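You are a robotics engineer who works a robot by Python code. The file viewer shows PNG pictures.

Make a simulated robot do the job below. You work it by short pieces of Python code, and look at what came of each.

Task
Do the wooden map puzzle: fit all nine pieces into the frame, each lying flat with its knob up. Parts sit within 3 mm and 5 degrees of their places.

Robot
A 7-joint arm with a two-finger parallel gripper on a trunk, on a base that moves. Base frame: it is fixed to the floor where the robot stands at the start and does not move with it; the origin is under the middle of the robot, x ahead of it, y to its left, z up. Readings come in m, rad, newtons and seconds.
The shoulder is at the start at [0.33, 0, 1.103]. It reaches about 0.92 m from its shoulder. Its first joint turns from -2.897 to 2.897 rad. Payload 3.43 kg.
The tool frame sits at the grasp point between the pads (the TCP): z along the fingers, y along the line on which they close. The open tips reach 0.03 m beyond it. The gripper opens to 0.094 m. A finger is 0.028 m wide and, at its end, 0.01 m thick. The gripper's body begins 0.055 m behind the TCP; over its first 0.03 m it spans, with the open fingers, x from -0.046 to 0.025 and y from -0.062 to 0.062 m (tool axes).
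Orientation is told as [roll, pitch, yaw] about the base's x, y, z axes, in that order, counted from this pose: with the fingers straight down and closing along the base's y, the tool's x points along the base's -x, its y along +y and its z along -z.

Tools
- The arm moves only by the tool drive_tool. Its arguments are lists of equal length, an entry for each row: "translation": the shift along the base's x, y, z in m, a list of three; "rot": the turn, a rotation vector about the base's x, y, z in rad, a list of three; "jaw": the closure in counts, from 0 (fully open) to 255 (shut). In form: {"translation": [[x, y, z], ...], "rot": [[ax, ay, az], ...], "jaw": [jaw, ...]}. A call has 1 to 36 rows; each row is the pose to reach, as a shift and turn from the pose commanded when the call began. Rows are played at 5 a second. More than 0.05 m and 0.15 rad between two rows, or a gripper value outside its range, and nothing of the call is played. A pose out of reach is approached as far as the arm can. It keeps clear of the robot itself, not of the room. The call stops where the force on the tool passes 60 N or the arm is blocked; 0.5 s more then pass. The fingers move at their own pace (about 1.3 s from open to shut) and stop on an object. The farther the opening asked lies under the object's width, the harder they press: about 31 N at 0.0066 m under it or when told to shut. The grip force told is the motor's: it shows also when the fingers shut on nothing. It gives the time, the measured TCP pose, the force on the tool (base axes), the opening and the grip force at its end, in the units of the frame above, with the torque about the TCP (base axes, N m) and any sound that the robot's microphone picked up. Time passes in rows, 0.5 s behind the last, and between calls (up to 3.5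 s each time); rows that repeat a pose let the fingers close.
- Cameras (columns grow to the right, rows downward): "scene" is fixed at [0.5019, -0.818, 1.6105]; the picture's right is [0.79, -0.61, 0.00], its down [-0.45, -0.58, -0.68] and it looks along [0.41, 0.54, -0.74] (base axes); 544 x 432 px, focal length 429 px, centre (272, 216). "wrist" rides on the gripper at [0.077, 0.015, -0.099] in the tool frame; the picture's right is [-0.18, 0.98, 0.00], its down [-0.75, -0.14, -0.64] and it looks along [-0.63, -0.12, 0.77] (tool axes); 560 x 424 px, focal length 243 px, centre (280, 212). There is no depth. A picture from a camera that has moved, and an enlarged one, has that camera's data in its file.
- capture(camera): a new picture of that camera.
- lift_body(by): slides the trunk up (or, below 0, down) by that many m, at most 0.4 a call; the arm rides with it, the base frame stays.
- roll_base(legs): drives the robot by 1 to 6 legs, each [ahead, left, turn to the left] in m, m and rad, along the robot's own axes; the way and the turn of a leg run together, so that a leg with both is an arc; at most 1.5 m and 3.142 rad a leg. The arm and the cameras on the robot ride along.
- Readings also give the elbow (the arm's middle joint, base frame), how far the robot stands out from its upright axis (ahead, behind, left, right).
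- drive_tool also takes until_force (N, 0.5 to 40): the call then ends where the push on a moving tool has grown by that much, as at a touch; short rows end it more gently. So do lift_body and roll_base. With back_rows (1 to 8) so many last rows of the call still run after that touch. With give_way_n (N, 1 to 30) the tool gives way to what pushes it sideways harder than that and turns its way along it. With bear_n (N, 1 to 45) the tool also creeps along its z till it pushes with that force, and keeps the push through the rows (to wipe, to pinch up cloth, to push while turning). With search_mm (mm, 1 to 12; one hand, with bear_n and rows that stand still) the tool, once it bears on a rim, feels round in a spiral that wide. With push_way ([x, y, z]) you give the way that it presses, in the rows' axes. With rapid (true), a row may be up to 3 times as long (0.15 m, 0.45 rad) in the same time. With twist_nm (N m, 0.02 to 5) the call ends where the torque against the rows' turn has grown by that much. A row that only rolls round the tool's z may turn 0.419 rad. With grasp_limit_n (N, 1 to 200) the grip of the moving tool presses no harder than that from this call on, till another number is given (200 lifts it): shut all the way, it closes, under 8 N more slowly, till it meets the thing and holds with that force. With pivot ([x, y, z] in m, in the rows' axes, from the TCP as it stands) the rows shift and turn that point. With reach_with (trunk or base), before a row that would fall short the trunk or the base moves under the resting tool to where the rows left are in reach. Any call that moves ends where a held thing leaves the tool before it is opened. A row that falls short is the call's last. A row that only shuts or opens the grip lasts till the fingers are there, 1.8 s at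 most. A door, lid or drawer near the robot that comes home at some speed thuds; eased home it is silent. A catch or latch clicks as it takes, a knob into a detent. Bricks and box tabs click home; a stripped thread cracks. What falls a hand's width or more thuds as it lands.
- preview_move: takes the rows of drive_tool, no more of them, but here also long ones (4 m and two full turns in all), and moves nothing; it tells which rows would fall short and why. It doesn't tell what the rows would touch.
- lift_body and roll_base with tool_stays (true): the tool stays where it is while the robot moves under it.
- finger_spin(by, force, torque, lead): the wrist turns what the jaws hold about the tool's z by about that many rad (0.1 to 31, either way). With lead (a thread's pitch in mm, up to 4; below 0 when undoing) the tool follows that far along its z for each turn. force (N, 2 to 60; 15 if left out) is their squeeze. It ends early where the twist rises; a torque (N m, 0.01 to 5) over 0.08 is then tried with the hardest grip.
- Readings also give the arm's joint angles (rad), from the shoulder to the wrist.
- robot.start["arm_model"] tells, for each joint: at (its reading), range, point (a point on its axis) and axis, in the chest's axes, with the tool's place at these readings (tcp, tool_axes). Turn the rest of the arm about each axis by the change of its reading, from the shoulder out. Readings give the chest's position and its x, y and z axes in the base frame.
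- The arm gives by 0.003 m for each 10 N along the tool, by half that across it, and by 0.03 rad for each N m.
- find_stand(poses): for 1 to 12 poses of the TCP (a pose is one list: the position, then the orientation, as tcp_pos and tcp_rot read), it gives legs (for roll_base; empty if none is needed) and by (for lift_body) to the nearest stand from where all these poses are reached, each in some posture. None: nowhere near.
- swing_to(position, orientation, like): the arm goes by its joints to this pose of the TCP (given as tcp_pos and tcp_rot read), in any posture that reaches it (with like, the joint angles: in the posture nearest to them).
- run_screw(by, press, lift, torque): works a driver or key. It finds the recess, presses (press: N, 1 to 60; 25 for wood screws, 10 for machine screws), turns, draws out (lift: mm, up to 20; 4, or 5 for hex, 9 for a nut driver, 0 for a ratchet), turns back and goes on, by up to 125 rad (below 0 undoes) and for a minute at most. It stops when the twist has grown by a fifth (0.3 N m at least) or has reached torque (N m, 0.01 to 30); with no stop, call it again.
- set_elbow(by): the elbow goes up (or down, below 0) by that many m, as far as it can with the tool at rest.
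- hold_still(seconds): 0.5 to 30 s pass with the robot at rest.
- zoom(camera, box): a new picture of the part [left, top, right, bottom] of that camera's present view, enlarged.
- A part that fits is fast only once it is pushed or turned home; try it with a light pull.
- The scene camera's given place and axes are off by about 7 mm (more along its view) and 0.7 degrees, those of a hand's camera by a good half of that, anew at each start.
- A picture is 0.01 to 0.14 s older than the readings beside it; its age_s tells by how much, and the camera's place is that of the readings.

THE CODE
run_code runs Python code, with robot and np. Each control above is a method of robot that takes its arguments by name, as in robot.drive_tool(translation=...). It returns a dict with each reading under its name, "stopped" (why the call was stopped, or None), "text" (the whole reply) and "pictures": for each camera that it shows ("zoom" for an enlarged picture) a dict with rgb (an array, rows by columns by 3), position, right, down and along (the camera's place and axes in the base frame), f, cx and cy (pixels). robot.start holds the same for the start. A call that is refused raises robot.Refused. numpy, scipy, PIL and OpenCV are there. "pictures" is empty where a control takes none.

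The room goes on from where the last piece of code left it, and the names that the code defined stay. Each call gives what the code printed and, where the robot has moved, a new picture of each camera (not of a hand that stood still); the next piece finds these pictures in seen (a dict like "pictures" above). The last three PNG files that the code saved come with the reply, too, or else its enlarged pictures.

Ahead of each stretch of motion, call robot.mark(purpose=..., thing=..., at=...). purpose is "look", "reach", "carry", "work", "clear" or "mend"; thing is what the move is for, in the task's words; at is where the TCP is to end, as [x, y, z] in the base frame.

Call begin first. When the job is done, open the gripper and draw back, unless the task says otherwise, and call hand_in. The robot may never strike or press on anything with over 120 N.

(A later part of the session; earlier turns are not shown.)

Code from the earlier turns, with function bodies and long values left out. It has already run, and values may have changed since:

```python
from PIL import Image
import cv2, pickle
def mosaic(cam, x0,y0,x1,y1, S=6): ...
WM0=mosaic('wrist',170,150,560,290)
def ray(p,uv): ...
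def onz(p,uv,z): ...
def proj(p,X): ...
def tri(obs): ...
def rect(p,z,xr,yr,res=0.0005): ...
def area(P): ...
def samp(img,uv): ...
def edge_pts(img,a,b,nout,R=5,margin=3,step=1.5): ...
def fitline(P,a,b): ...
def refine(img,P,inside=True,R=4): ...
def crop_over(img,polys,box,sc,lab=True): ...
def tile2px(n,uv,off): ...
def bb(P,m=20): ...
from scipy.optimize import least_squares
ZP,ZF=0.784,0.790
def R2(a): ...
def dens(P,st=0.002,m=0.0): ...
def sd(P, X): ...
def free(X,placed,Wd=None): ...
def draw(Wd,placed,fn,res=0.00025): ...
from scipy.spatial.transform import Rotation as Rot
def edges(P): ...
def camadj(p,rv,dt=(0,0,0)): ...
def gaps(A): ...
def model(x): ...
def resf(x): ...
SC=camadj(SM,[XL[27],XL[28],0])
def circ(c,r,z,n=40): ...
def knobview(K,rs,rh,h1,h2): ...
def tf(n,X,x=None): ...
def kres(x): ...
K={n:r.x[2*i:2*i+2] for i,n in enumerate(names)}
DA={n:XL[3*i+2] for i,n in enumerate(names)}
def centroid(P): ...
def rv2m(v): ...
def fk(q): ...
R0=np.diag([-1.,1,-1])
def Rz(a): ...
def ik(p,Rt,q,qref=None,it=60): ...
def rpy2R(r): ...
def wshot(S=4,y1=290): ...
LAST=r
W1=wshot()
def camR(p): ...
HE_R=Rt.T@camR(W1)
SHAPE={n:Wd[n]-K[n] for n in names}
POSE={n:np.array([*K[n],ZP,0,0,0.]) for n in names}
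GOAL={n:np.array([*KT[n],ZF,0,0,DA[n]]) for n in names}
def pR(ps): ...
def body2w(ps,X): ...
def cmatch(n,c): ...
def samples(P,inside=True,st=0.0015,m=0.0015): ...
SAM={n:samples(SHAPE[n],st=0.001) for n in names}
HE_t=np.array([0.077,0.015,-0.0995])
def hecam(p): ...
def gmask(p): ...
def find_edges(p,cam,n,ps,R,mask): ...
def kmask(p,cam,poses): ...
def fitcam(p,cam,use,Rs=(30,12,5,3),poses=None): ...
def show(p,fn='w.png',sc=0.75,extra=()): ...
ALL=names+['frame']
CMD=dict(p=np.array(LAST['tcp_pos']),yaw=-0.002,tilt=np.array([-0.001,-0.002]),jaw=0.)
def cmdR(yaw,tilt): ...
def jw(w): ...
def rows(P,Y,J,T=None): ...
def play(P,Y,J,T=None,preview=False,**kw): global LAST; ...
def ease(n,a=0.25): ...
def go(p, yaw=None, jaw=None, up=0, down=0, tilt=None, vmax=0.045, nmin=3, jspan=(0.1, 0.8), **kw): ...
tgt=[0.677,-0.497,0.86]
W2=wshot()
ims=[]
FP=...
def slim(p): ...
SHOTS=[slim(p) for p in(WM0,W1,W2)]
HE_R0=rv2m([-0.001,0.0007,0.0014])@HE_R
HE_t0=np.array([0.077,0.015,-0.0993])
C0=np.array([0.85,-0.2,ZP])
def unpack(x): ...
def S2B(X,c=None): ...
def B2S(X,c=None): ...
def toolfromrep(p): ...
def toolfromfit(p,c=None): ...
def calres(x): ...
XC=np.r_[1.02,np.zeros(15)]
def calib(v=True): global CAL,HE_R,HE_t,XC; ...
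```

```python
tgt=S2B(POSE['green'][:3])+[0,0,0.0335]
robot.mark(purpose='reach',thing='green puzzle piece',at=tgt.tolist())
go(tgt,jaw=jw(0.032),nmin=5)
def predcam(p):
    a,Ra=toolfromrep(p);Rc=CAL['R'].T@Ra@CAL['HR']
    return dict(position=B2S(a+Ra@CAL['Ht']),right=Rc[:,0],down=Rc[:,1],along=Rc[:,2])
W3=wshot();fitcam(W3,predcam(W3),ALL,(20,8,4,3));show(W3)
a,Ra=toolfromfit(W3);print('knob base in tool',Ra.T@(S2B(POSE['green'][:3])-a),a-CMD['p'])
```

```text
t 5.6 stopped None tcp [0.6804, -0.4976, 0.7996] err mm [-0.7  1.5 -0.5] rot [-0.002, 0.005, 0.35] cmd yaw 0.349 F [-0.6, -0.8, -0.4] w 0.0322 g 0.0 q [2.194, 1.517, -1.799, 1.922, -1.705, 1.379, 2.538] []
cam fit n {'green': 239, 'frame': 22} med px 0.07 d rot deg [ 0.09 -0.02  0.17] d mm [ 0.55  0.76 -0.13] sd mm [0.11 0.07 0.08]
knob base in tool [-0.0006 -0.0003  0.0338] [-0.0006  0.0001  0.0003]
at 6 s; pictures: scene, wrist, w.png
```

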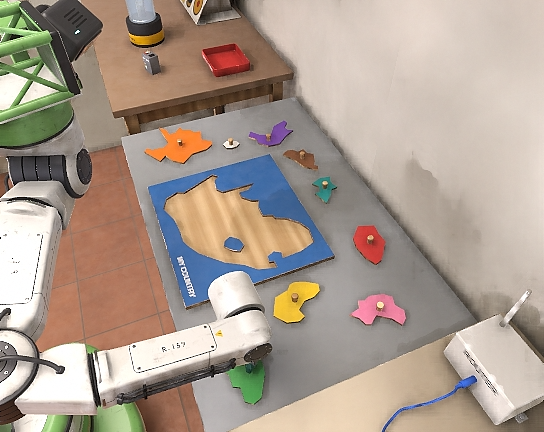

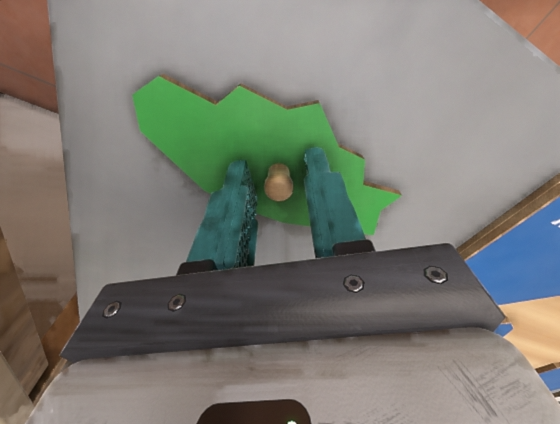

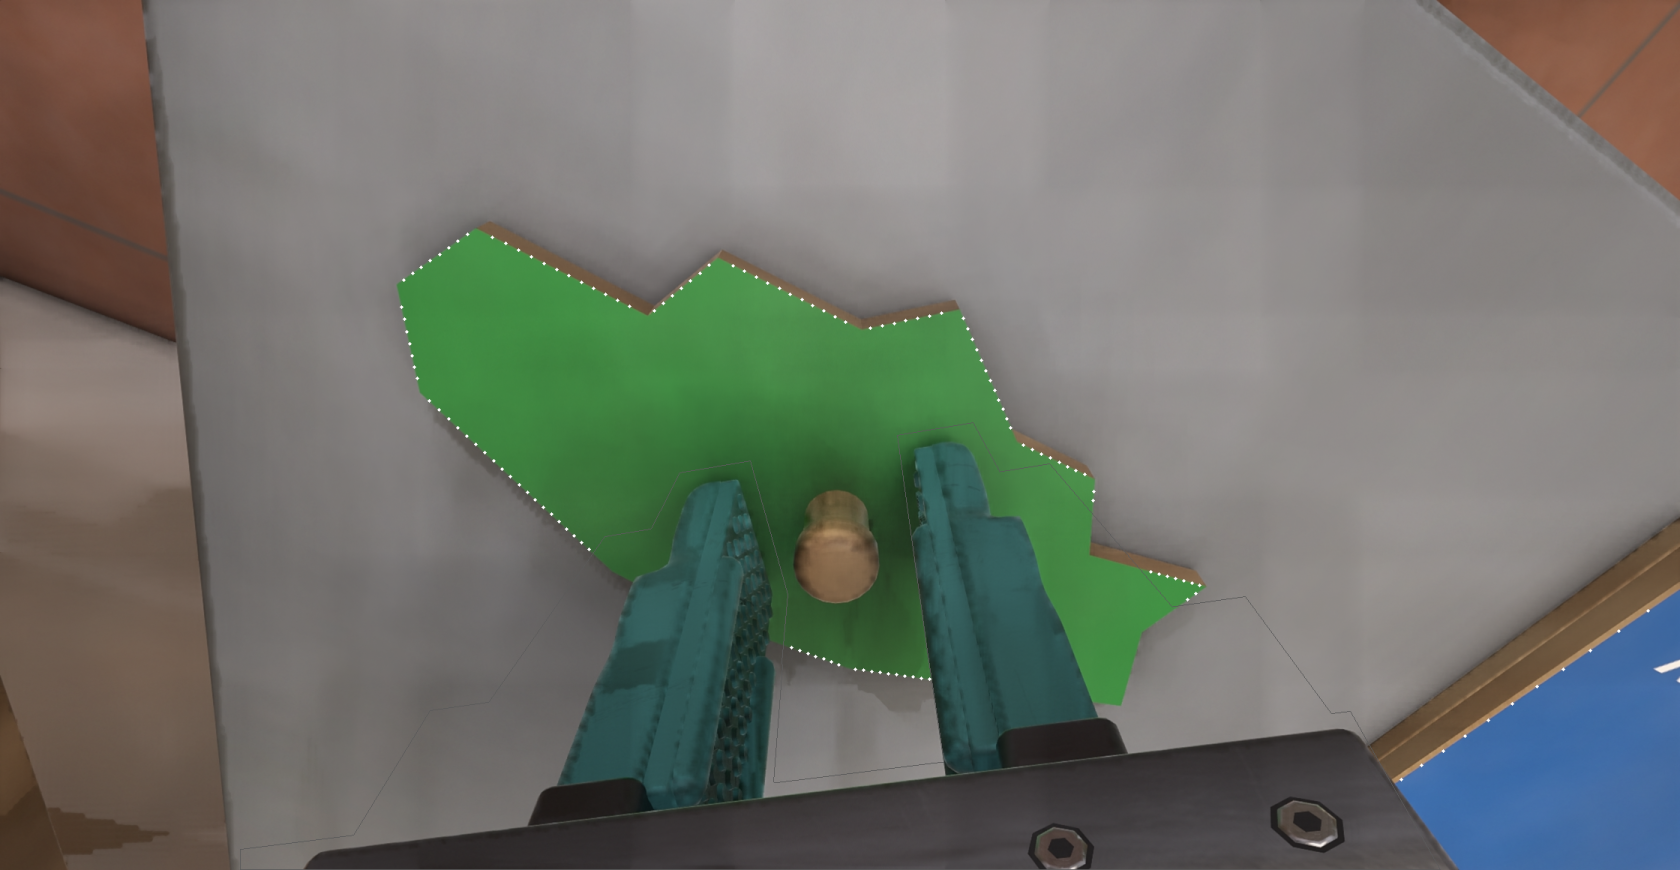

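```python
SHOTS.append(slim(W3));calib(False)
def gmask(p):
    m=np.zeros(p['rgb'].shape[:2],np.uint8)
    if 'width' not in p: return m
    c=hecam(p);w=p['width']/2;S=p['f']/243.1
    for sg in(-1,1):
        for (z0,t0,x0),(z1,t1,x1) in(((0.031,0.012,0.0145),(0.005,0.013,0.0145)),((0.008,0.0185,0.015),(-0.045,0.019,0.016)),((-0.038,0.021,0.017),(-0.055,0.021,0.017))):
            pts=np.array([[sx*x,sg*y,z] for z,t,x in((z0,t0,x0),(z1,t1,x1)) for sx in(-1,1) for y in(w-0.001,w+t)])
            cv2.fillConvexPoly(m,cv2.convexHull(proj(c,pts).astype(np.int32)),1)
    b=(np.array([(80,285),(450,239),(480,290),(480,424),(80,424)])-[280,212])*S+[p['cx'],p['cy']]
    cv2.fillPoly(m,[b.astype(np.int32)],1)
    return m
def fitpiece(p,n,ps,Rs=(20,8,4,3),prior=(0.01,0.01,0.003,0.03,0.03,0.1),v=True,poses=None):
    cam=p['cam'];ps0=ps.copy();poses=poses or POSE
    for R in Rs:
        mask=kmask(p,cam,{**poses,n:ps});X,U,N,I=find_edges(p,cam,n,ps,R,mask)
        if len(X)<12: 
            if v: print(n,'few edges',len(X))
            return None,None
        f=lambda x:np.concatenate([((proj(cam,body2w(x,X))-U)*N).sum(1),(x-ps0)/np.array(prior)*0.5])
        r=least_squares(f,ps,loss='cauchy',f_scale=R/6,x_scale=np.minimum(prior,0.001));ps=r.x
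    sd_=np.sqrt(np.diag(np.linalg.inv(r.jac.T@r.jac)))
    p['obs'][n]=(X,U,N,I);p['poses'][n]=ps.copy()
    if v: print(n,'n',len(X),'edges',len(set(I)),'med %.2f'%np.median(np.abs(r.fun)),'moved mm',((ps-ps0)[:3]*1000).round(2),'deg',np.degrees((ps-ps0)[3:]).round(2),'sd',(sd_[:3]*1000).round(2),np.degrees(sd_[3:]).round(2))
    return ps,sd_
def inhand(p,ps):
    a,Ra=toolfromfit(p);return Ra.T@(S2B(ps[:3])-a),Ra.T@CAL['R']@pR(ps)
def R2ps(X,Rm,yawref):
    z=Rm[:,2];ax=np.cross([0,0,1],z);tv=ax*(np.arcsin(min(np.linalg.norm(ax),1))/max(np.linalg.norm(ax),1e-12))
    M=rv2m(tv).T@Rm;y=np.arctan2(M[1,0],M[0,0]);y=yawref+(y-yawref+np.pi)%(2*np.pi)-np.pi
    return np.array([*X,tv[0],tv[1],y])
def heldpose(p,n):
    a,Ra=toolfromfit(p);return R2ps(B2S(a+Ra@HELD[0]),CAL['R'].T@Ra@HELD[1],DA[n])
play([CMD['p']],[CMD['yaw']],[255],grasp_limit_n=20)
W4=wshot();W4['cam']=W3['cam'];W4['obs']={};W4['poses']={}
ps,_=fitpiece(W4,'green',POSE['green']);HELD=inhand(W4,ps);print(HELD);show(W4,sc=0.5)
```

```text
t 7.0 stopped None tcp [0.6806, -0.4978, 0.8001] err mm [-0.5  1.3  0. ] rot [0.0, 0.005, 0.351] cmd yaw 0.349 F [-0.2, 0.8, 1.4] w 0.0149 g 18.0 q [2.194, 1.517, -1.798, 1.92, -1.705, 1.379, 2.536] ['mean force: [0.1, -0.08, 0.17]']
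green n 290 edges 16 med 0.10 moved mm [-0.27  0.33 -0.43] deg [-0.01 -0.05 -0.12] sd [0.02 0.02 0.03] [0.04 0.07 0.02]
(array([-0.0005,  0.0001,  0.0343]), array([[-0.9367, -0.3502,  0.0034],
       [-0.3502,  0.9367,  0.0008],
       [-0.0035, -0.0005, -1.    ]]))
at 7 s; pictures: scene, wrist, w.png
```

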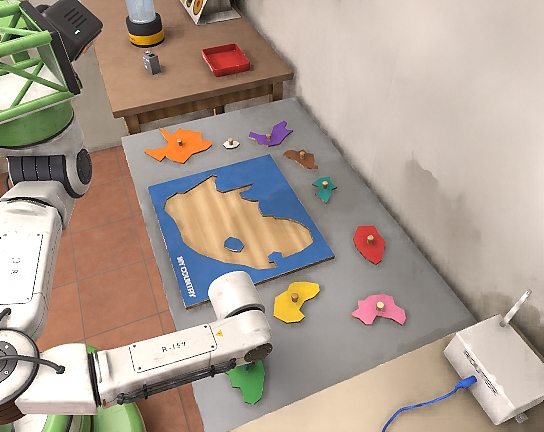

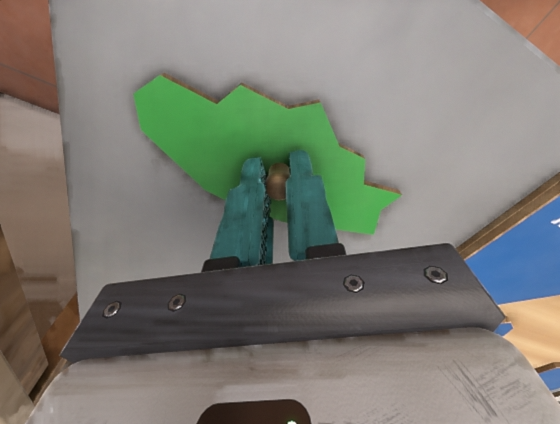

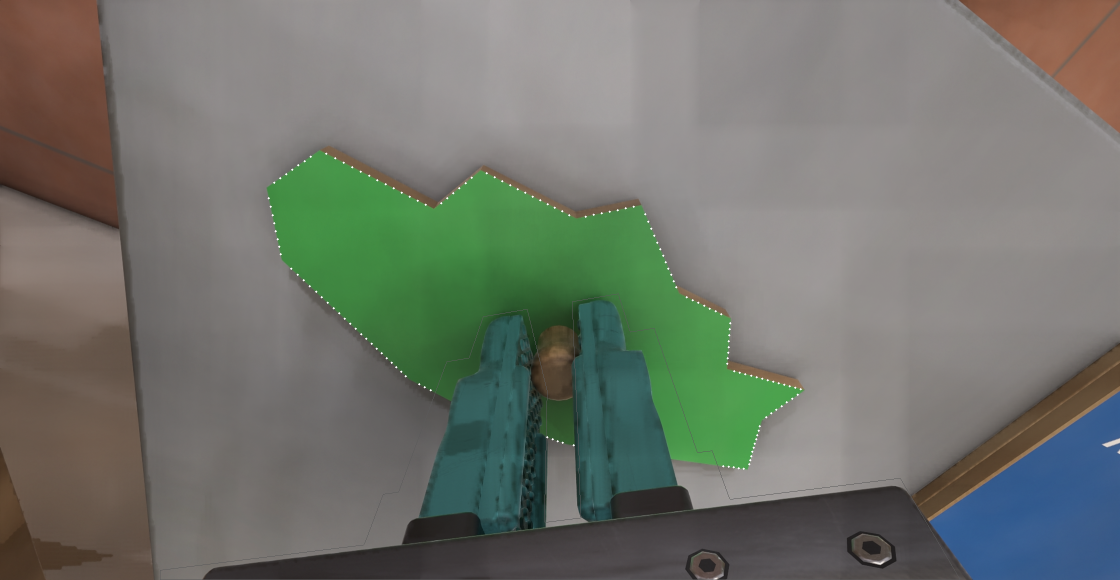

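```python
def toolfor(ps,yawref):
    Ra=CAL['R']@pR(ps)@HELD[1].T;a=S2B(ps[:3])-Ra@HELD[0]
    q=R2ps(a,Ra@R0.T,yawref);return q[:3],q[5],q[3:5]
def carry(n,turn,h=0.012,up=0.045,down=0.027):
    a,y,t=toolfor(GOAL[n]+[0,0,h,0,0,0],CMD['yaw']+np.radians(turn));print('to',a,np.degrees(y),t)
    kw=dict(yaw=y,tilt=t,up=up,down=down)
    if 'every row is in reach' not in go(a,preview=True,**kw): return False
    robot.mark(purpose='carry',thing=n+' puzzle piece',at=(a-[0,0,h]).tolist())
    go(a,**kw);return True
def measure(n,Rs=(30,12,5,3),use=('frame',),add=True):
    global HELD,WL
    p=WL=wshot();p['cam']=predcam(p);POSE[n]=heldpose(p,n)
    fitcam(p,p['cam'],list(use),Rs)
    ps,_=fitpiece(p,n,heldpose(p,n));POSE[n]=ps
    if add: SHOTS.append(slim(p));calib(False)
    HELD=inhand(p,ps);e=ps-GOAL[n];a,Ra=toolfromfit(p)
    print('OFF GOAL mm',(e[:3]*1000).round(2),'deg',np.degrees(e[3:]).round(2),'| tool-cmd',((a-CMD['p'])*1000).round(1),np.degrees(Rot.from_matrix(Ra@R0.T@cmdR(CMD['yaw'],CMD['tilt']).T).as_rotvec()).round(2),'held',(HELD[0]*1000).round(1))
    show(p,sc=0.6,extra=[body2w(GOAL[n],SAM[n][0][::2])]);return e
if carry('green',210): e=measure('green')
```

```text
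to [ 0.7851 -0.1804  0.8192] 230.1424756177873 [ 0.0014 -0.0032]
32 rows every row is in reach
t 8.9 stopped stopped in row 8: the held thing left the tool; the commanded pose is now the measured one tcp [0.6954, -0.4487, 0.845] err mm [ -89.7 -268.3   25.8] rot [-0.003, 0.004, 0.906] cmd yaw -2.266 F [-0.5, -0.1, 0.1] w 0.0003 g 14.9 q [2.171, 1.585, -1.735, 2.087, -1.644, 1.421, 2.155] []
cam fit n {'frame': 44} med px 0.03 d rot deg [0.02 0.05 0.01] d mm [-0.85 -0.21 -0.29] sd mm [ 3.98 24.71 23.38]
green n 18 edges 3 med 0.03 moved mm [ 0.57 -0.52 -0.09] deg [-0.32 -0.06 -2.81] sd [0.41 1.16 2.68] [3.6  3.42 1.22]
OFF GOAL mm [ -84.94 -263.19   36.74] deg [  -0.44   -0.32 -181.14] | tool-cmd [ -89.1 -268.8   25.6] [   0.5    -0.34 -178.32] held [-0.5 -0.7 34.4]
at 9 s; pictures: scene, wrist, w.png
```

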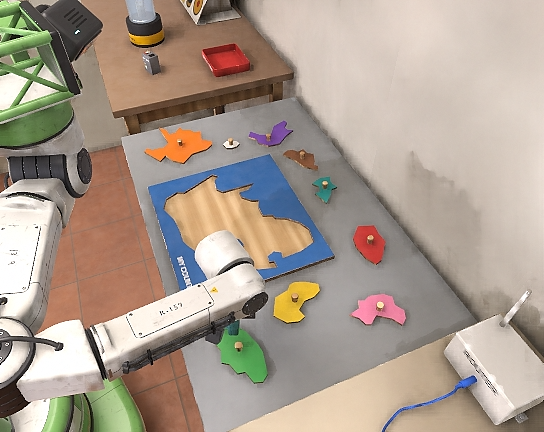

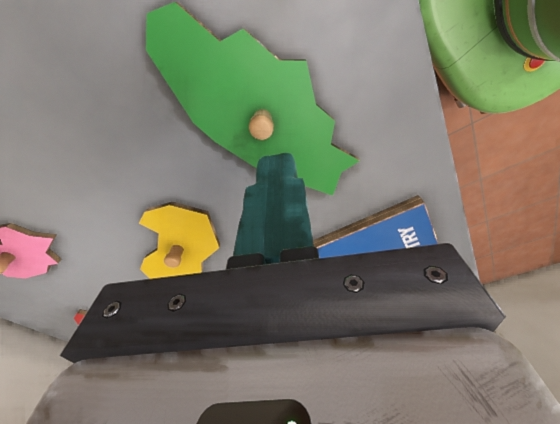

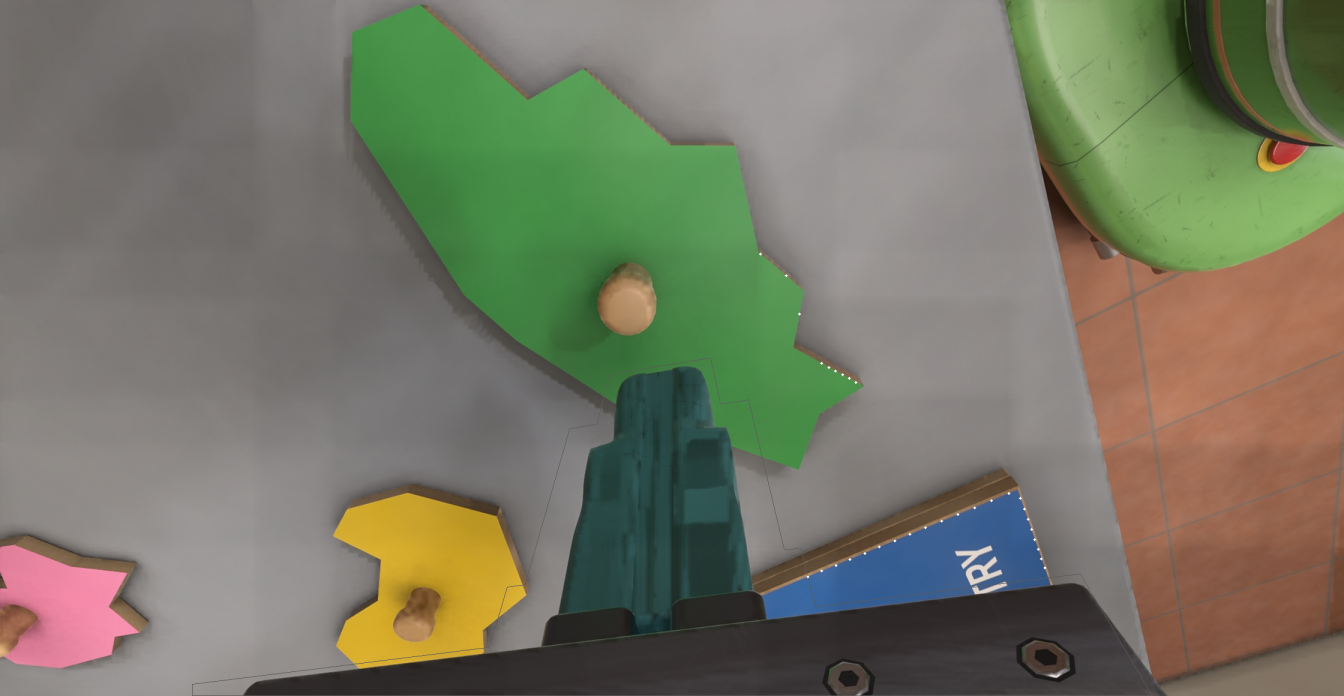

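```python
print(LAST['text'])
SHOTS.pop();calib(False)
p=WL;POSE['green']=np.array([*K['green'],ZP,0,0,0.])
fitcam(p,predcam(p),['frame','yellow','pink'])
g=onz(p['cam'],np.array([(862,385),(420,5)])/0.6,ZP)[:,:2];sh=SHAPE['green'][[14,6]]
ang=lambda v:np.arctan2(v[1],v[0])
y=ang(g[0]-g[1])-ang(sh[0]-sh[1]);c=g[0]-R2(y)@sh[0]
ps,_=fitpiece(p,'green',np.array([*c,ZP,0,0,y]));POSE['green']=ps;print(ps,S2B(ps[:3]),np.degrees(ps[5]))
fitcam(p,p['cam'],['frame','yellow','pink','green'],(4,3));SHOTS.append(slim(p));calib()
a,Ra=toolfromfit(p);q=R2ps(a,Ra@R0.T,0.9);print(q)
CMD.update(p=q[:3],yaw=q[5],tilt=q[3:5])
Image.fromarray(np.hstack([crop_over(W4['rgb'],[],[960,540,1300,900],2.5),crop_over(WL['rgb'],[],[940,400,1280,760],2.5)])).save('a.png')
```

```text
time_s: 8.9
tcp_pos: [0.6954, -0.4487, 0.845]
tcp_rot: [-0.003, 0.004, 0.906]
contact_force: [-0.5, -0.1, 0.1]
moment: [-0.03, -0.03, -0.02]
width: 0.0003
grip_force: 14.9
joint angles: [2.171, 1.585, -1.735, 2.087, -1.644, 1.421, 2.155]
elbow: [0.3695, -0.4469, 1.1004]
joints allow a turn about the tool's z of: [0.873, -5.061]
trunk travel left (down, up): [-0.298, 0.312]
robot x, y, heading: [0.216, -0.1161, 0.001]
stands out: [0.547, 0.45, 0.33, 0.431]
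chest position: [0.5488, -0.1219, 1.1018]
chest axes: [[1.0, -0.0017, -0.0001], [0.0017, 1.0, 0.0001], [0.0001, -0.0001, 1.0]]
stopped in row 8: the held thing left the tool; the commanded pose is now the measured one
cam fit n {'frame': 44, 'yellow': 218, 'pink': 159} med px 0.10 d rot deg [0.07 0.05 0.06] d mm [-0.76 -1.25  0.35] sd mm [0.1  0.15 0.14]
green n 323 edges 16 med 0.06 moved mm [-0.03  0.89 -0.09] deg [ 0.06 -0.15  0.06] sd [0.02 0.03 0.04] [0.06 0.09 0.02]
[ 0.6843 -0.4677  0.7839  0.001  -0.0027  0.3541] [ 0.6911 -0.4703  0.7665] 20.2878445109734
cam fit n {'frame': 44, 'yellow': 218, 'pink': 159, 'green': 323} med px 0.08 d rot deg [ 0. -0. -0.] d mm [-0. -0. -0.] sd mm [0.04 0.09 0.06]
x [ 1.0232 -0.0005 -0.0007 -0.0054  0.0123  0.003  -0.0175 -0.0058  0.008  -0.0053 -0.0025 -0.0016  0.0027  0.0007 -0.0004 -0.    ]
sd [0.0016 0.0009 0.0009 0.0015 0.0007 0.0007 0.0008 0.0011 0.0012 0.0014 0.0003 0.0002 0.0006 0.0002 0.0001 0.0004]
[[-0.6 -0.9 -0.1  0.5  0.1 -0.6]
 [ 0.2  1.   0.  -0.2 -0.8  0.5]
 [ 0.2 -0.   0.3  0.2 -0.2  0.8]
 [-1.  -1.6  0.3 -0.5  0.1 -1. ]
 [ 1.2  1.3 -0.4 -0.4 -0.3 -0.5]] [-0.1 -0.7  0.3  0.8 -0.1  0.9 -0.1 -0.5 -0.4 -0.1  0.  -0.2  0.1 -0.1 -0.5 -0.7 -1.2  1.6 -1.1 -0.8 -0.5  0.9  0.7 -0.7 -0.1  0.  -1.3  0.3]
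[ 0.696  -0.4498  0.8454 -0.0045 -0.0026  0.9052]
at 9 s; pictures: a.png
```

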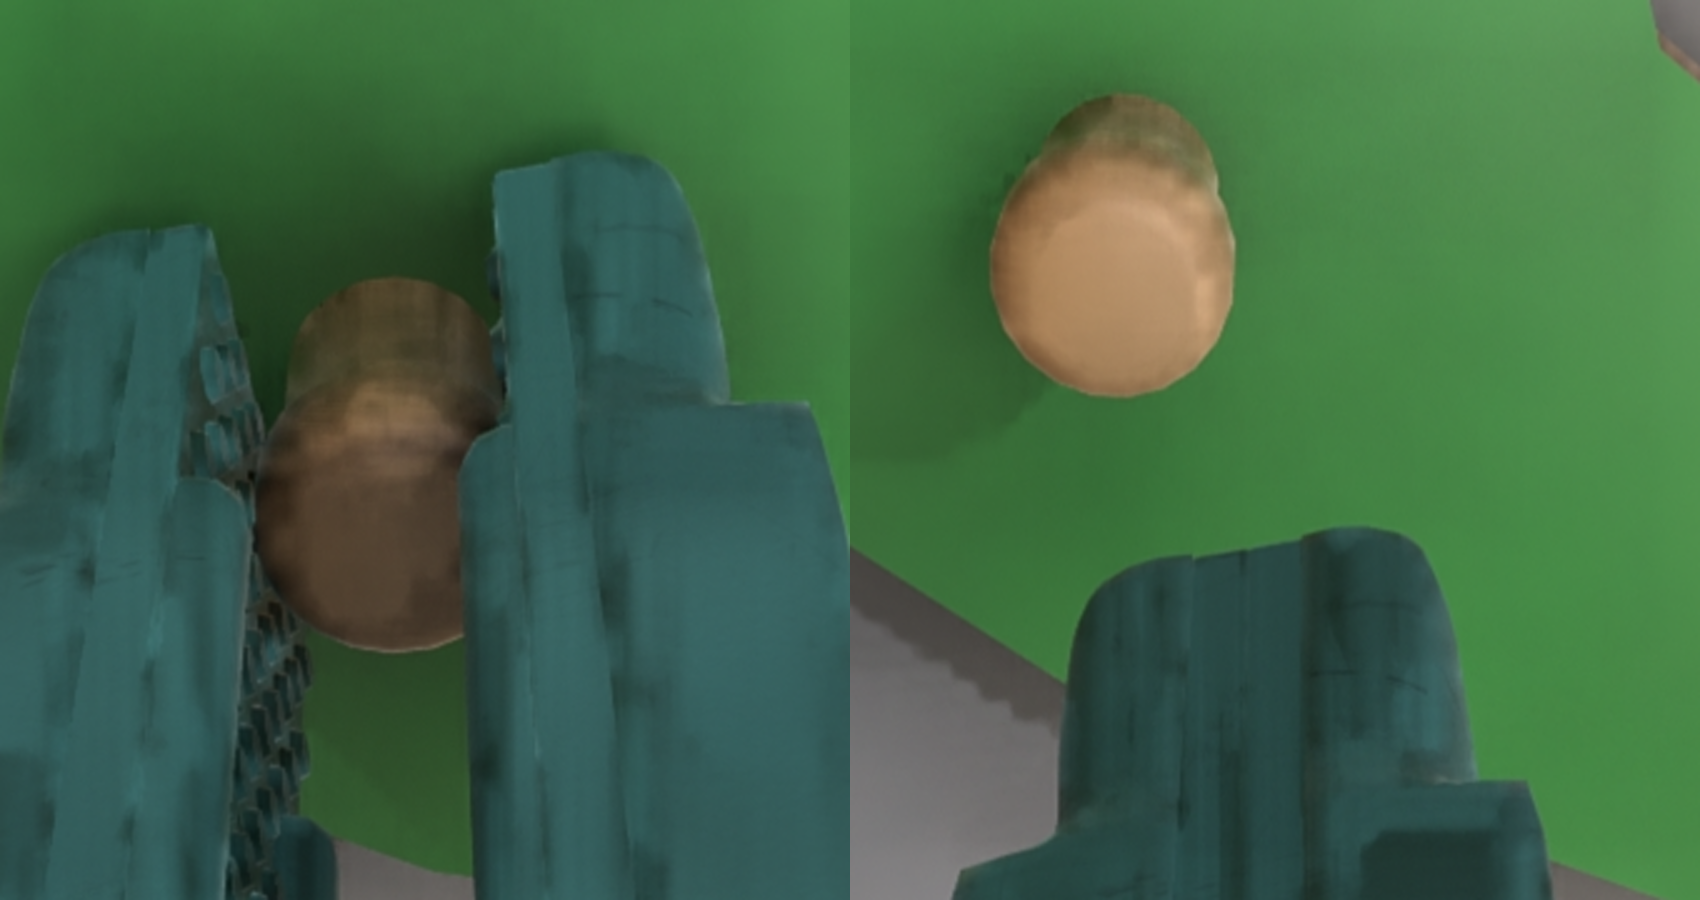

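```python
_play=play
def play(P,Y,J,T=None,preview=False,**kw):
    old=dict(CMD);r=_play(P,Y,J,T,preview,**kw)
    if not preview and r['stopped']:
        q=R2ps(np.array(r['tcp_pos']),rpy2R(r['tcp_rot'])@R0.T,(old['yaw']+CMD['yaw'])/2)
        CMD.update(p=q[:3],yaw=q[5],tilt=q[3:5]);print('!! stopped:',r['text'].split('\n')[-1])
    return r
def carry(n,turn,h=0.012,up=0.04,down=0.022):
    a,y,t=toolfor(GOAL[n]+[0,0,h,0,0,0],CMD['yaw']+np.radians(turn));print('to',a,np.degrees(y),t)
    kw=dict(yaw=y,tilt=t,up=up,down=down,vmax=0.035)
    if 'every row is in reach' not in go(a,preview=True,**kw): return False
    robot.mark(purpose='carry',thing=n+' puzzle piece',at=(a-[0,0,h]).tolist())
    return not go(a,**kw)['stopped']
def grip(tgt,n=4,**kw):
    u=ease(n,0.4);d=tgt-CMD['p']
    P=[CMD['p']+d*[min(1,1.4*v),min(1,1.4*v),v] for v in u]+[tgt]
    return play(P,[CMD['yaw']]*(n+1),[CMD['jaw']]*n+[255],**kw)
GZ=0.0325
tgt=S2B(POSE['green'][:3])+[0,0,GZ]
robot.mark(purpose='mend',thing='green puzzle piece',at=tgt.tolist())
go(tgt+[0,0,0.032],jaw=jw(0.032),tilt=[0,0],nmin=4,jspan=(0,0.1))
def pregrasp(n,Rs=(30,12,5,3)):
    global WL
    p=WL=wshot();fitcam(p,predcam(p),ALL,Rs);SHOTS.append(slim(p));calib(False)
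    a,Ra=toolfromfit(p);d=S2B(POSE[n][:3])-Ra@[0,0,GZ]-a
    print('to go mm',(d*1000).round(1),'tool tilt',np.degrees(R2ps(a,Ra@R0.T,0)[3:5]).round(2));return d
d=pregrasp('green')
```

```text
t 10.1 stopped None tcp [0.6914, -0.4686, 0.8308] err mm [ 0.1  1.5 -0.1] rot [-0.003, 0.004, 0.906] cmd yaw 0.905 F [-0.7, -0.5, 0.5] w 0.0321 g 0.0 q [2.18, 1.566, -1.761, 2.025, -1.665, 1.401, 2.087] []
cam fit n {'green': 277, 'yellow': 55, 'pink': 133, 'frame': 15} med px 0.10 d rot deg [ 0.13 -0.14 -0.03] d mm [-0.08 -0.56  0.42] sd mm [0.04 0.1  0.07]
to go mm [ -0.1  -0.4 -31.2] tool tilt [-0.24 -0.1 ]
at 10 s; pictures: scene, wrist, 190_zoom.png, 191_zoom.png, 192_zoom.png
```

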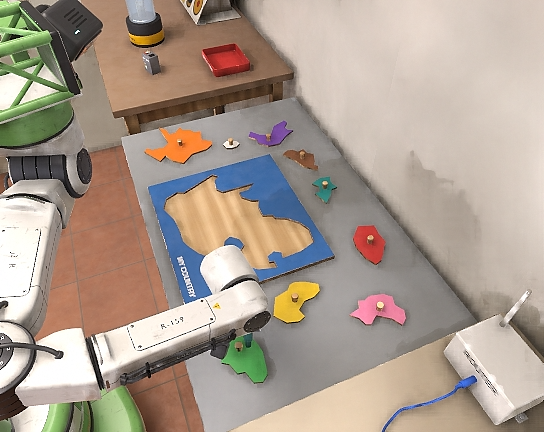

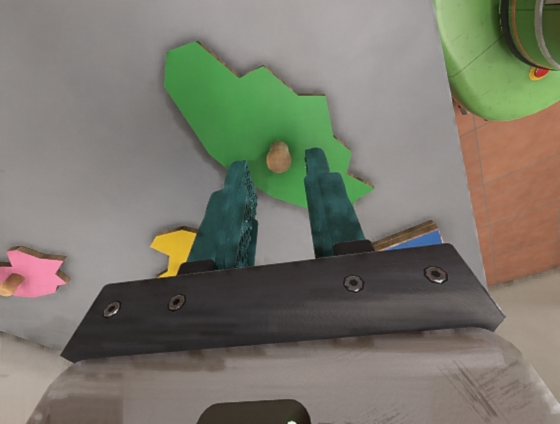

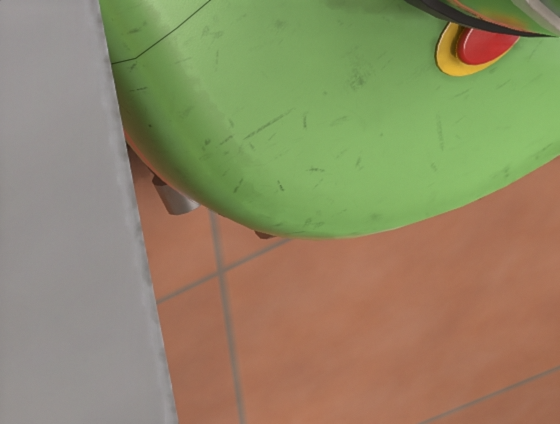

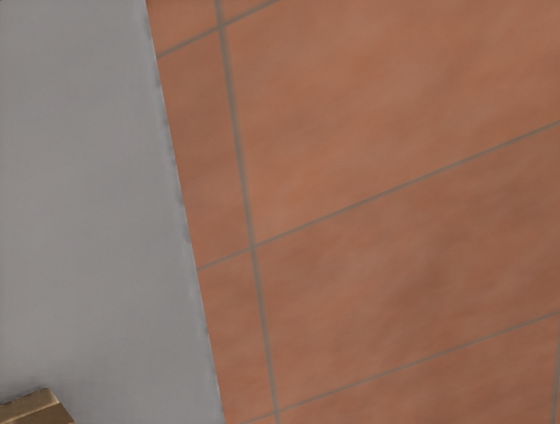

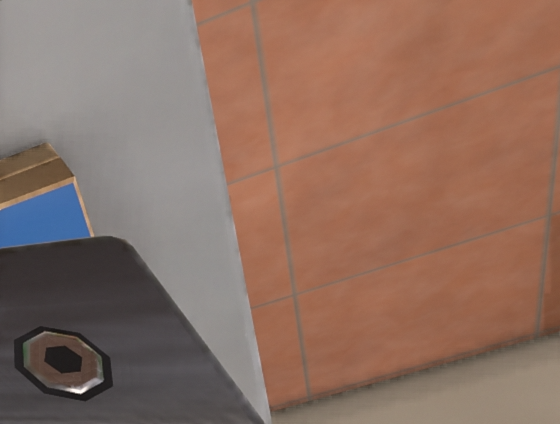

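```python
def gripped(n):
    global HELD,WL
    p=WL=wshot();fitcam(p,predcam(p),[n],(20,8,4,3));HELD=inhand(p,POSE[n])
    print('held mm',(HELD[0]*1000).round(1),'tilt',np.degrees(HELD[1][:2,2]).round(2));show(p,sc=0.4)
grip(CMD['p']+d,grasp_limit_n=200);gripped('green')
```

```text
t 12.2 stopped None tcp [0.6906, -0.4697, 0.8001] err mm [-0.6  0.8  0.4] rot [-0.003, 0.004, 0.905] cmd yaw 0.905 F [0.4, -0.5, 1.3] w 0.0146 g 31.2 q [2.171, 1.524, -1.815, 2.0, -1.723, 1.367, 2.084] []
cam fit n {'green': 277} med px 0.08 d rot deg [-0.02 -0.18 -0.13] d mm [-1.32  0.72  1.03] sd mm [0.16 0.12 0.1 ]
held mm [-0.4  0.1 33. ] tilt [ 0.22 -0.15]
at 12 s; pictures: scene, wrist, w.png
```

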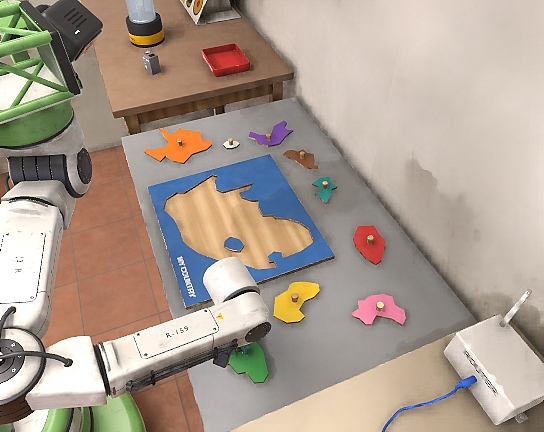

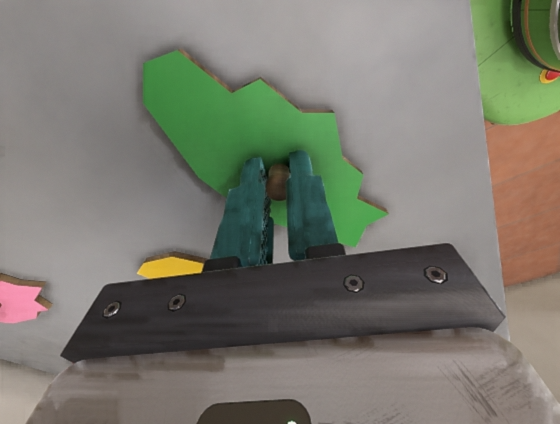

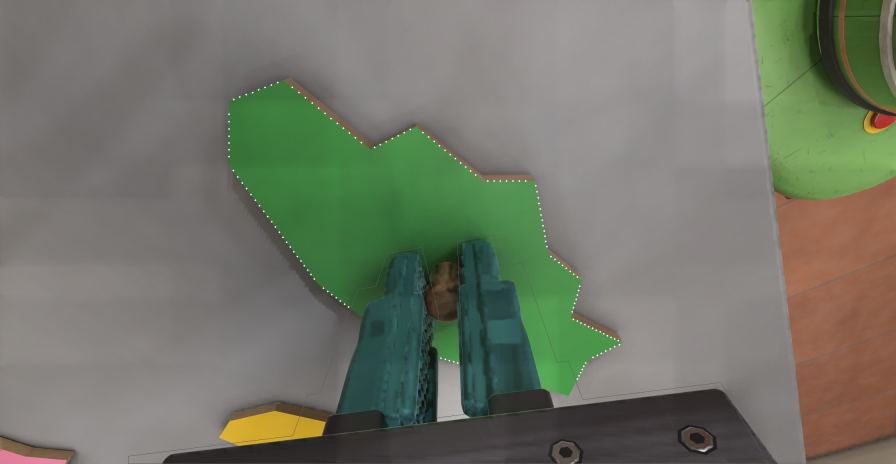

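```python
robot.mark(purpose='carry',thing='green puzzle piece',at=toolfor(GOAL['green'],4)[0].tolist())
go(CMD['p']+[0,0,0.033],nmin=4);gripped('green')
```

```text
t 13.4 stopped None tcp [0.691, -0.4695, 0.8331] err mm [-0.2  1.   0.4] rot [-0.004, 0.003, 0.905] cmd yaw 0.905 F [-0.4, -0.3, -0.7] w 0.0146 g 30.8 q [2.18, 1.574, -1.758, 2.025, -1.655, 1.4, 2.086] []
cam fit n {'green': 25} med px 0.19 d rot deg [-36.61  -0.48   1.13] d mm [  4.76 118.49  17.19] sd mm [ 13.5  485.17 118.09]
held mm [ 5.   6.7 91.4] tilt [ 27.1  -21.09]
at 13 s; pictures: scene, wrist, w.png
```

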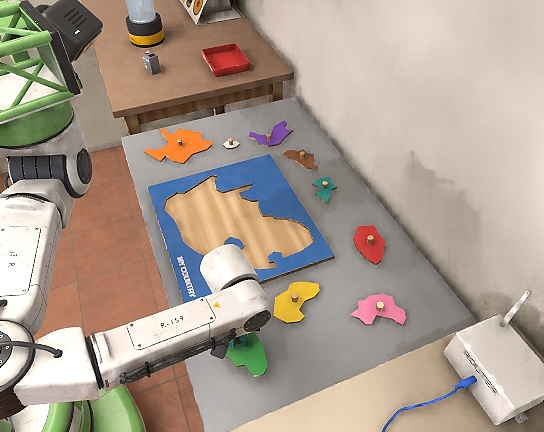

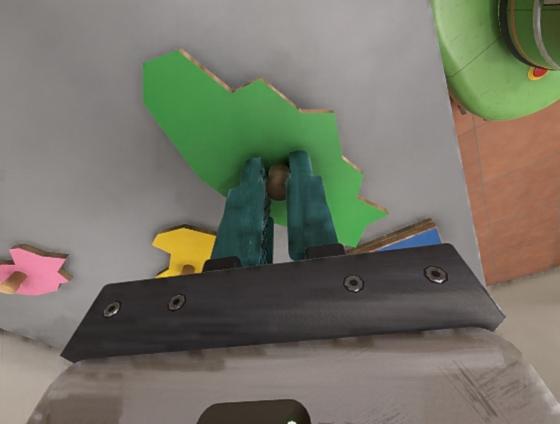

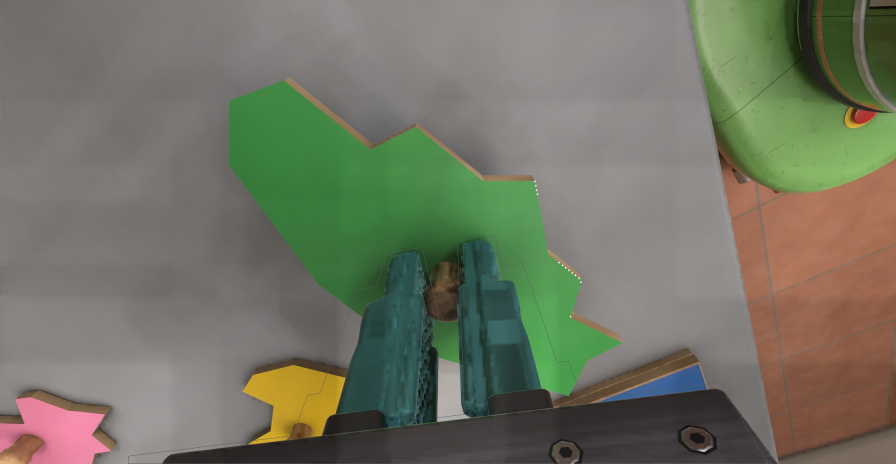

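```python
POSE['green'][2]+=0.032;gripped('green')
if abs(HELD[0][2]-0.033)<0.001 and carry('green',190,up=0,down=0.016): e=measure('green')
```

```text
cam fit n {'green': 277} med px 0.08 d rot deg [-0.03 -0.12 -0.24] d mm [-2.14  0.2  -0.96] sd mm [0.15 0.11 0.09]
held mm [-0.4  0.1 33. ] tilt [ 0.15 -0.22]
to [ 0.7852 -0.1799  0.8178] 241.29533030080898 [0.0034 0.0014]
28 rows every row is in reach
t 19.3 stopped None tcp [0.7866, -0.1802, 0.8176] err mm [ 1.4 -0.3 -0.2] rot [-0.001, 0.005, -2.075] cmd yaw -2.072 F [0.6, 1.0, -0.7] w 0.0146 g 30.9 q [1.351, 1.607, -1.881, 2.429, -1.784, 1.337, 0.028] []
cam fit n {'frame': 289} med px 0.25 d rot deg [-0.08 -0.02  0.1 ] d mm [-0.17  0.62 -0.67] sd mm [0.13 0.12 0.12]
green n 277 edges 15 med 0.15 moved mm [ 0.05 -0.02  0.01] deg [ 0.05 -0.08 -0.  ] sd [0.02 0.02 0.03] [0.05 0.08 0.03]
OFF GOAL mm [-0.02  0.69 11.7 ] deg [ 0.06 -0.24 -0.05] | tool-cmd [-0.2  0.4 -0.1] [ 0.06 -0.16 -0.07] held [-0.3  0.2 32.9]
at 19 s; pictures: scene, wrist, w.png
```

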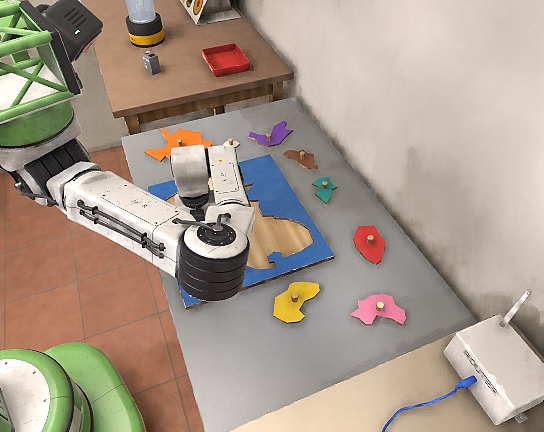

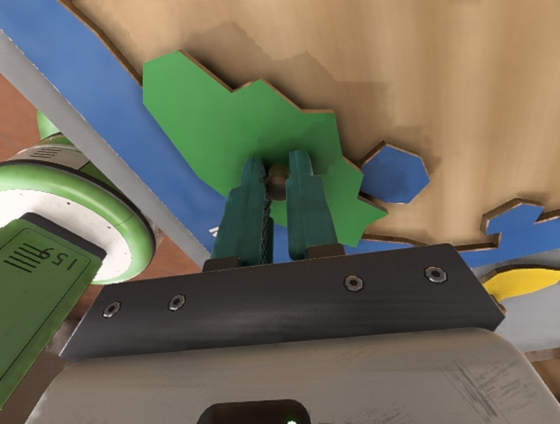

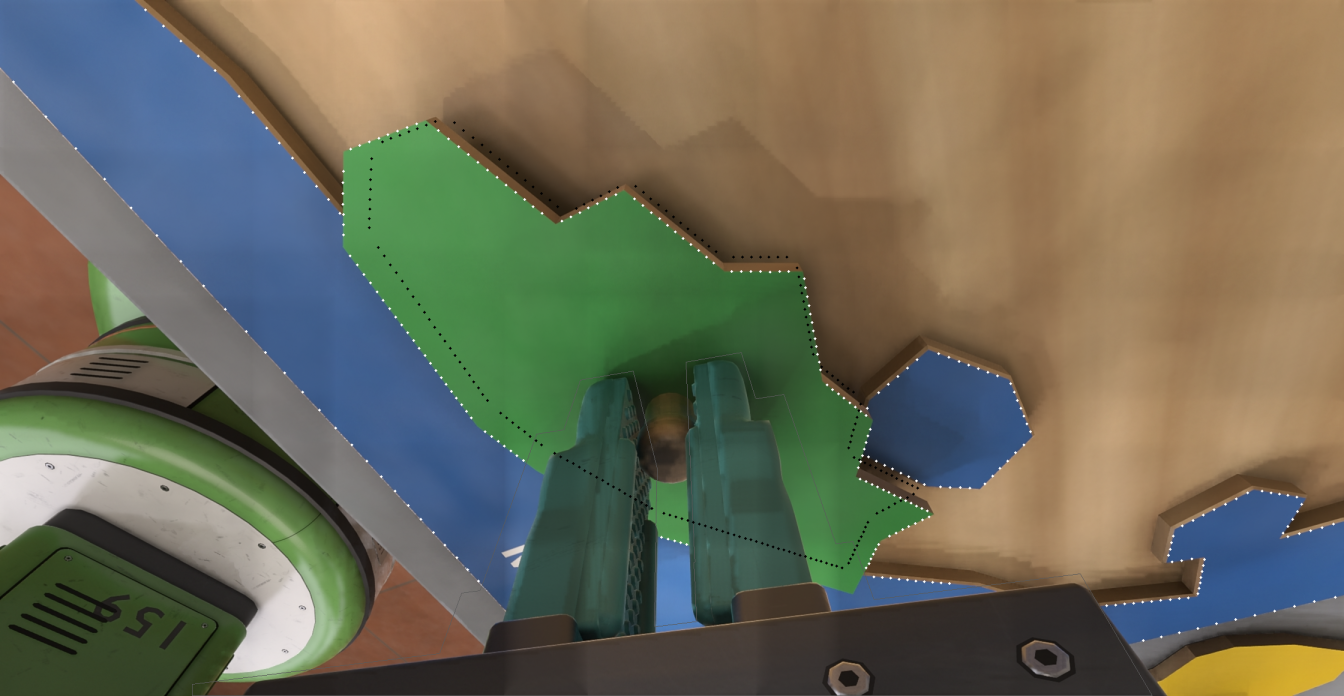

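```python
def lower(n,e,over=0.0008,force=4,use=None,ktilt=1.0):
    ps=POSE[n];g=ps-e
    a0,y0,t0=toolfor(ps,CMD['yaw']);a1,y1,t1=toolfor(g,CMD['yaw'])
    d=a1-a0-[0,0,over];h=-d[2]
    zs=np.array([0.002,0.004,0.006,0.008,0.010,h-0.001,h])/h if h>0.0112 else np.linspace(0,1,6)[1:]
    us=np.minimum(1,np.arange(1,len(zs)+1)/2)
    P=[CMD['p']+d*[u,u,z] for u,z in zip(us,zs)]
    r=play(P,CMD['yaw']+us*(y1-y0),[255]*len(P),CMD['tilt']+np.outer(us,t1-t0),until_force=force)
    e=measure(n,(20,8,4,3),use=use or('frame',),add=False)
    if r['stopped']:
        a,Ra=toolfromfit(WL);q=R2ps(a,Ra@R0.T,CMD['yaw']);CMD.update(p=q[:3],yaw=q[5],tilt=q[3:5])
    return e
e=lower('green',e);print(LAST['text'])
```

```text
t 21.4 stopped stopped in row 7: the force on the tool changed by as much as was asked; the commanded pose now lies on the row's line, as far along as the tool got tcp [0.7842, -0.1789, 0.8046] err mm [-1.2  1.7 -0.5] rot [-0.001, 0.005, -2.075] cmd yaw -2.071 F [0.3, -0.2, 1.3] w 0.0146 g 31.2 q [1.349, 1.588, -1.913, 2.419, -1.819, 1.328, 0.026] []
!! stopped: stopped in row 7: the force on the tool changed by as much as was asked; the commanded pose now lies on the row's line, as far along as the tool got
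cam fit n {'frame': 313} med px 0.28 d rot deg [ 0.04 -0.03  0.  ] d mm [-0.28  0.43  0.98] sd mm [0.1  0.1  0.12]
green n 277 edges 15 med 0.17 moved mm [-0.03 -0.01  0.09] deg [-0.08  0.42 -0.02] sd [0.02 0.02 0.04] [0.05 0.08 0.03]
OFF GOAL mm [-0.05 -0.18 -0.07] deg [ 0.05  0.11 -0.09] | tool-cmd [ 0.8 -1.5  1. ] [ 0.04 -0.06  0.1 ] held [-0.4  0.1 32.8]
time_s: 21.4
tcp_pos: [0.7842, -0.1789, 0.8046]
tcp_rot: [-0.001, 0.005, -2.075]
contact_force: [0.3, -0.2, 1.3]
moment: [0.02, -0.03, -0.02]
width: 0.0146
grip_force: 31.2
joint angles: [1.349, 1.588, -1.913, 2.419, -1.819, 1.328, 0.026]
elbow: [0.6655, -0.4768, 1.0987]
joints allow a turn about the tool's z of: [3.142, -3.142]
trunk travel left (down, up): [-0.298, 0.312]
robot x, y, heading: [0.216, -0.1161, 0.001]
stands out: [0.673, 0.45, 0.33, 0.427]
chest position: [0.5488, -0.1218, 1.1019]
chest axes: [[1.0, -0.0016, -0.0001], [0.0016, 1.0, 0.0], [0.0001, 0.0, 1.0]]
stopped in row 7: the force on the tool changed by as much as was asked; the commanded pose now lies on the row's line, as far along as the tool got
at 21 s; pictures: scene, wrist, w.png
```

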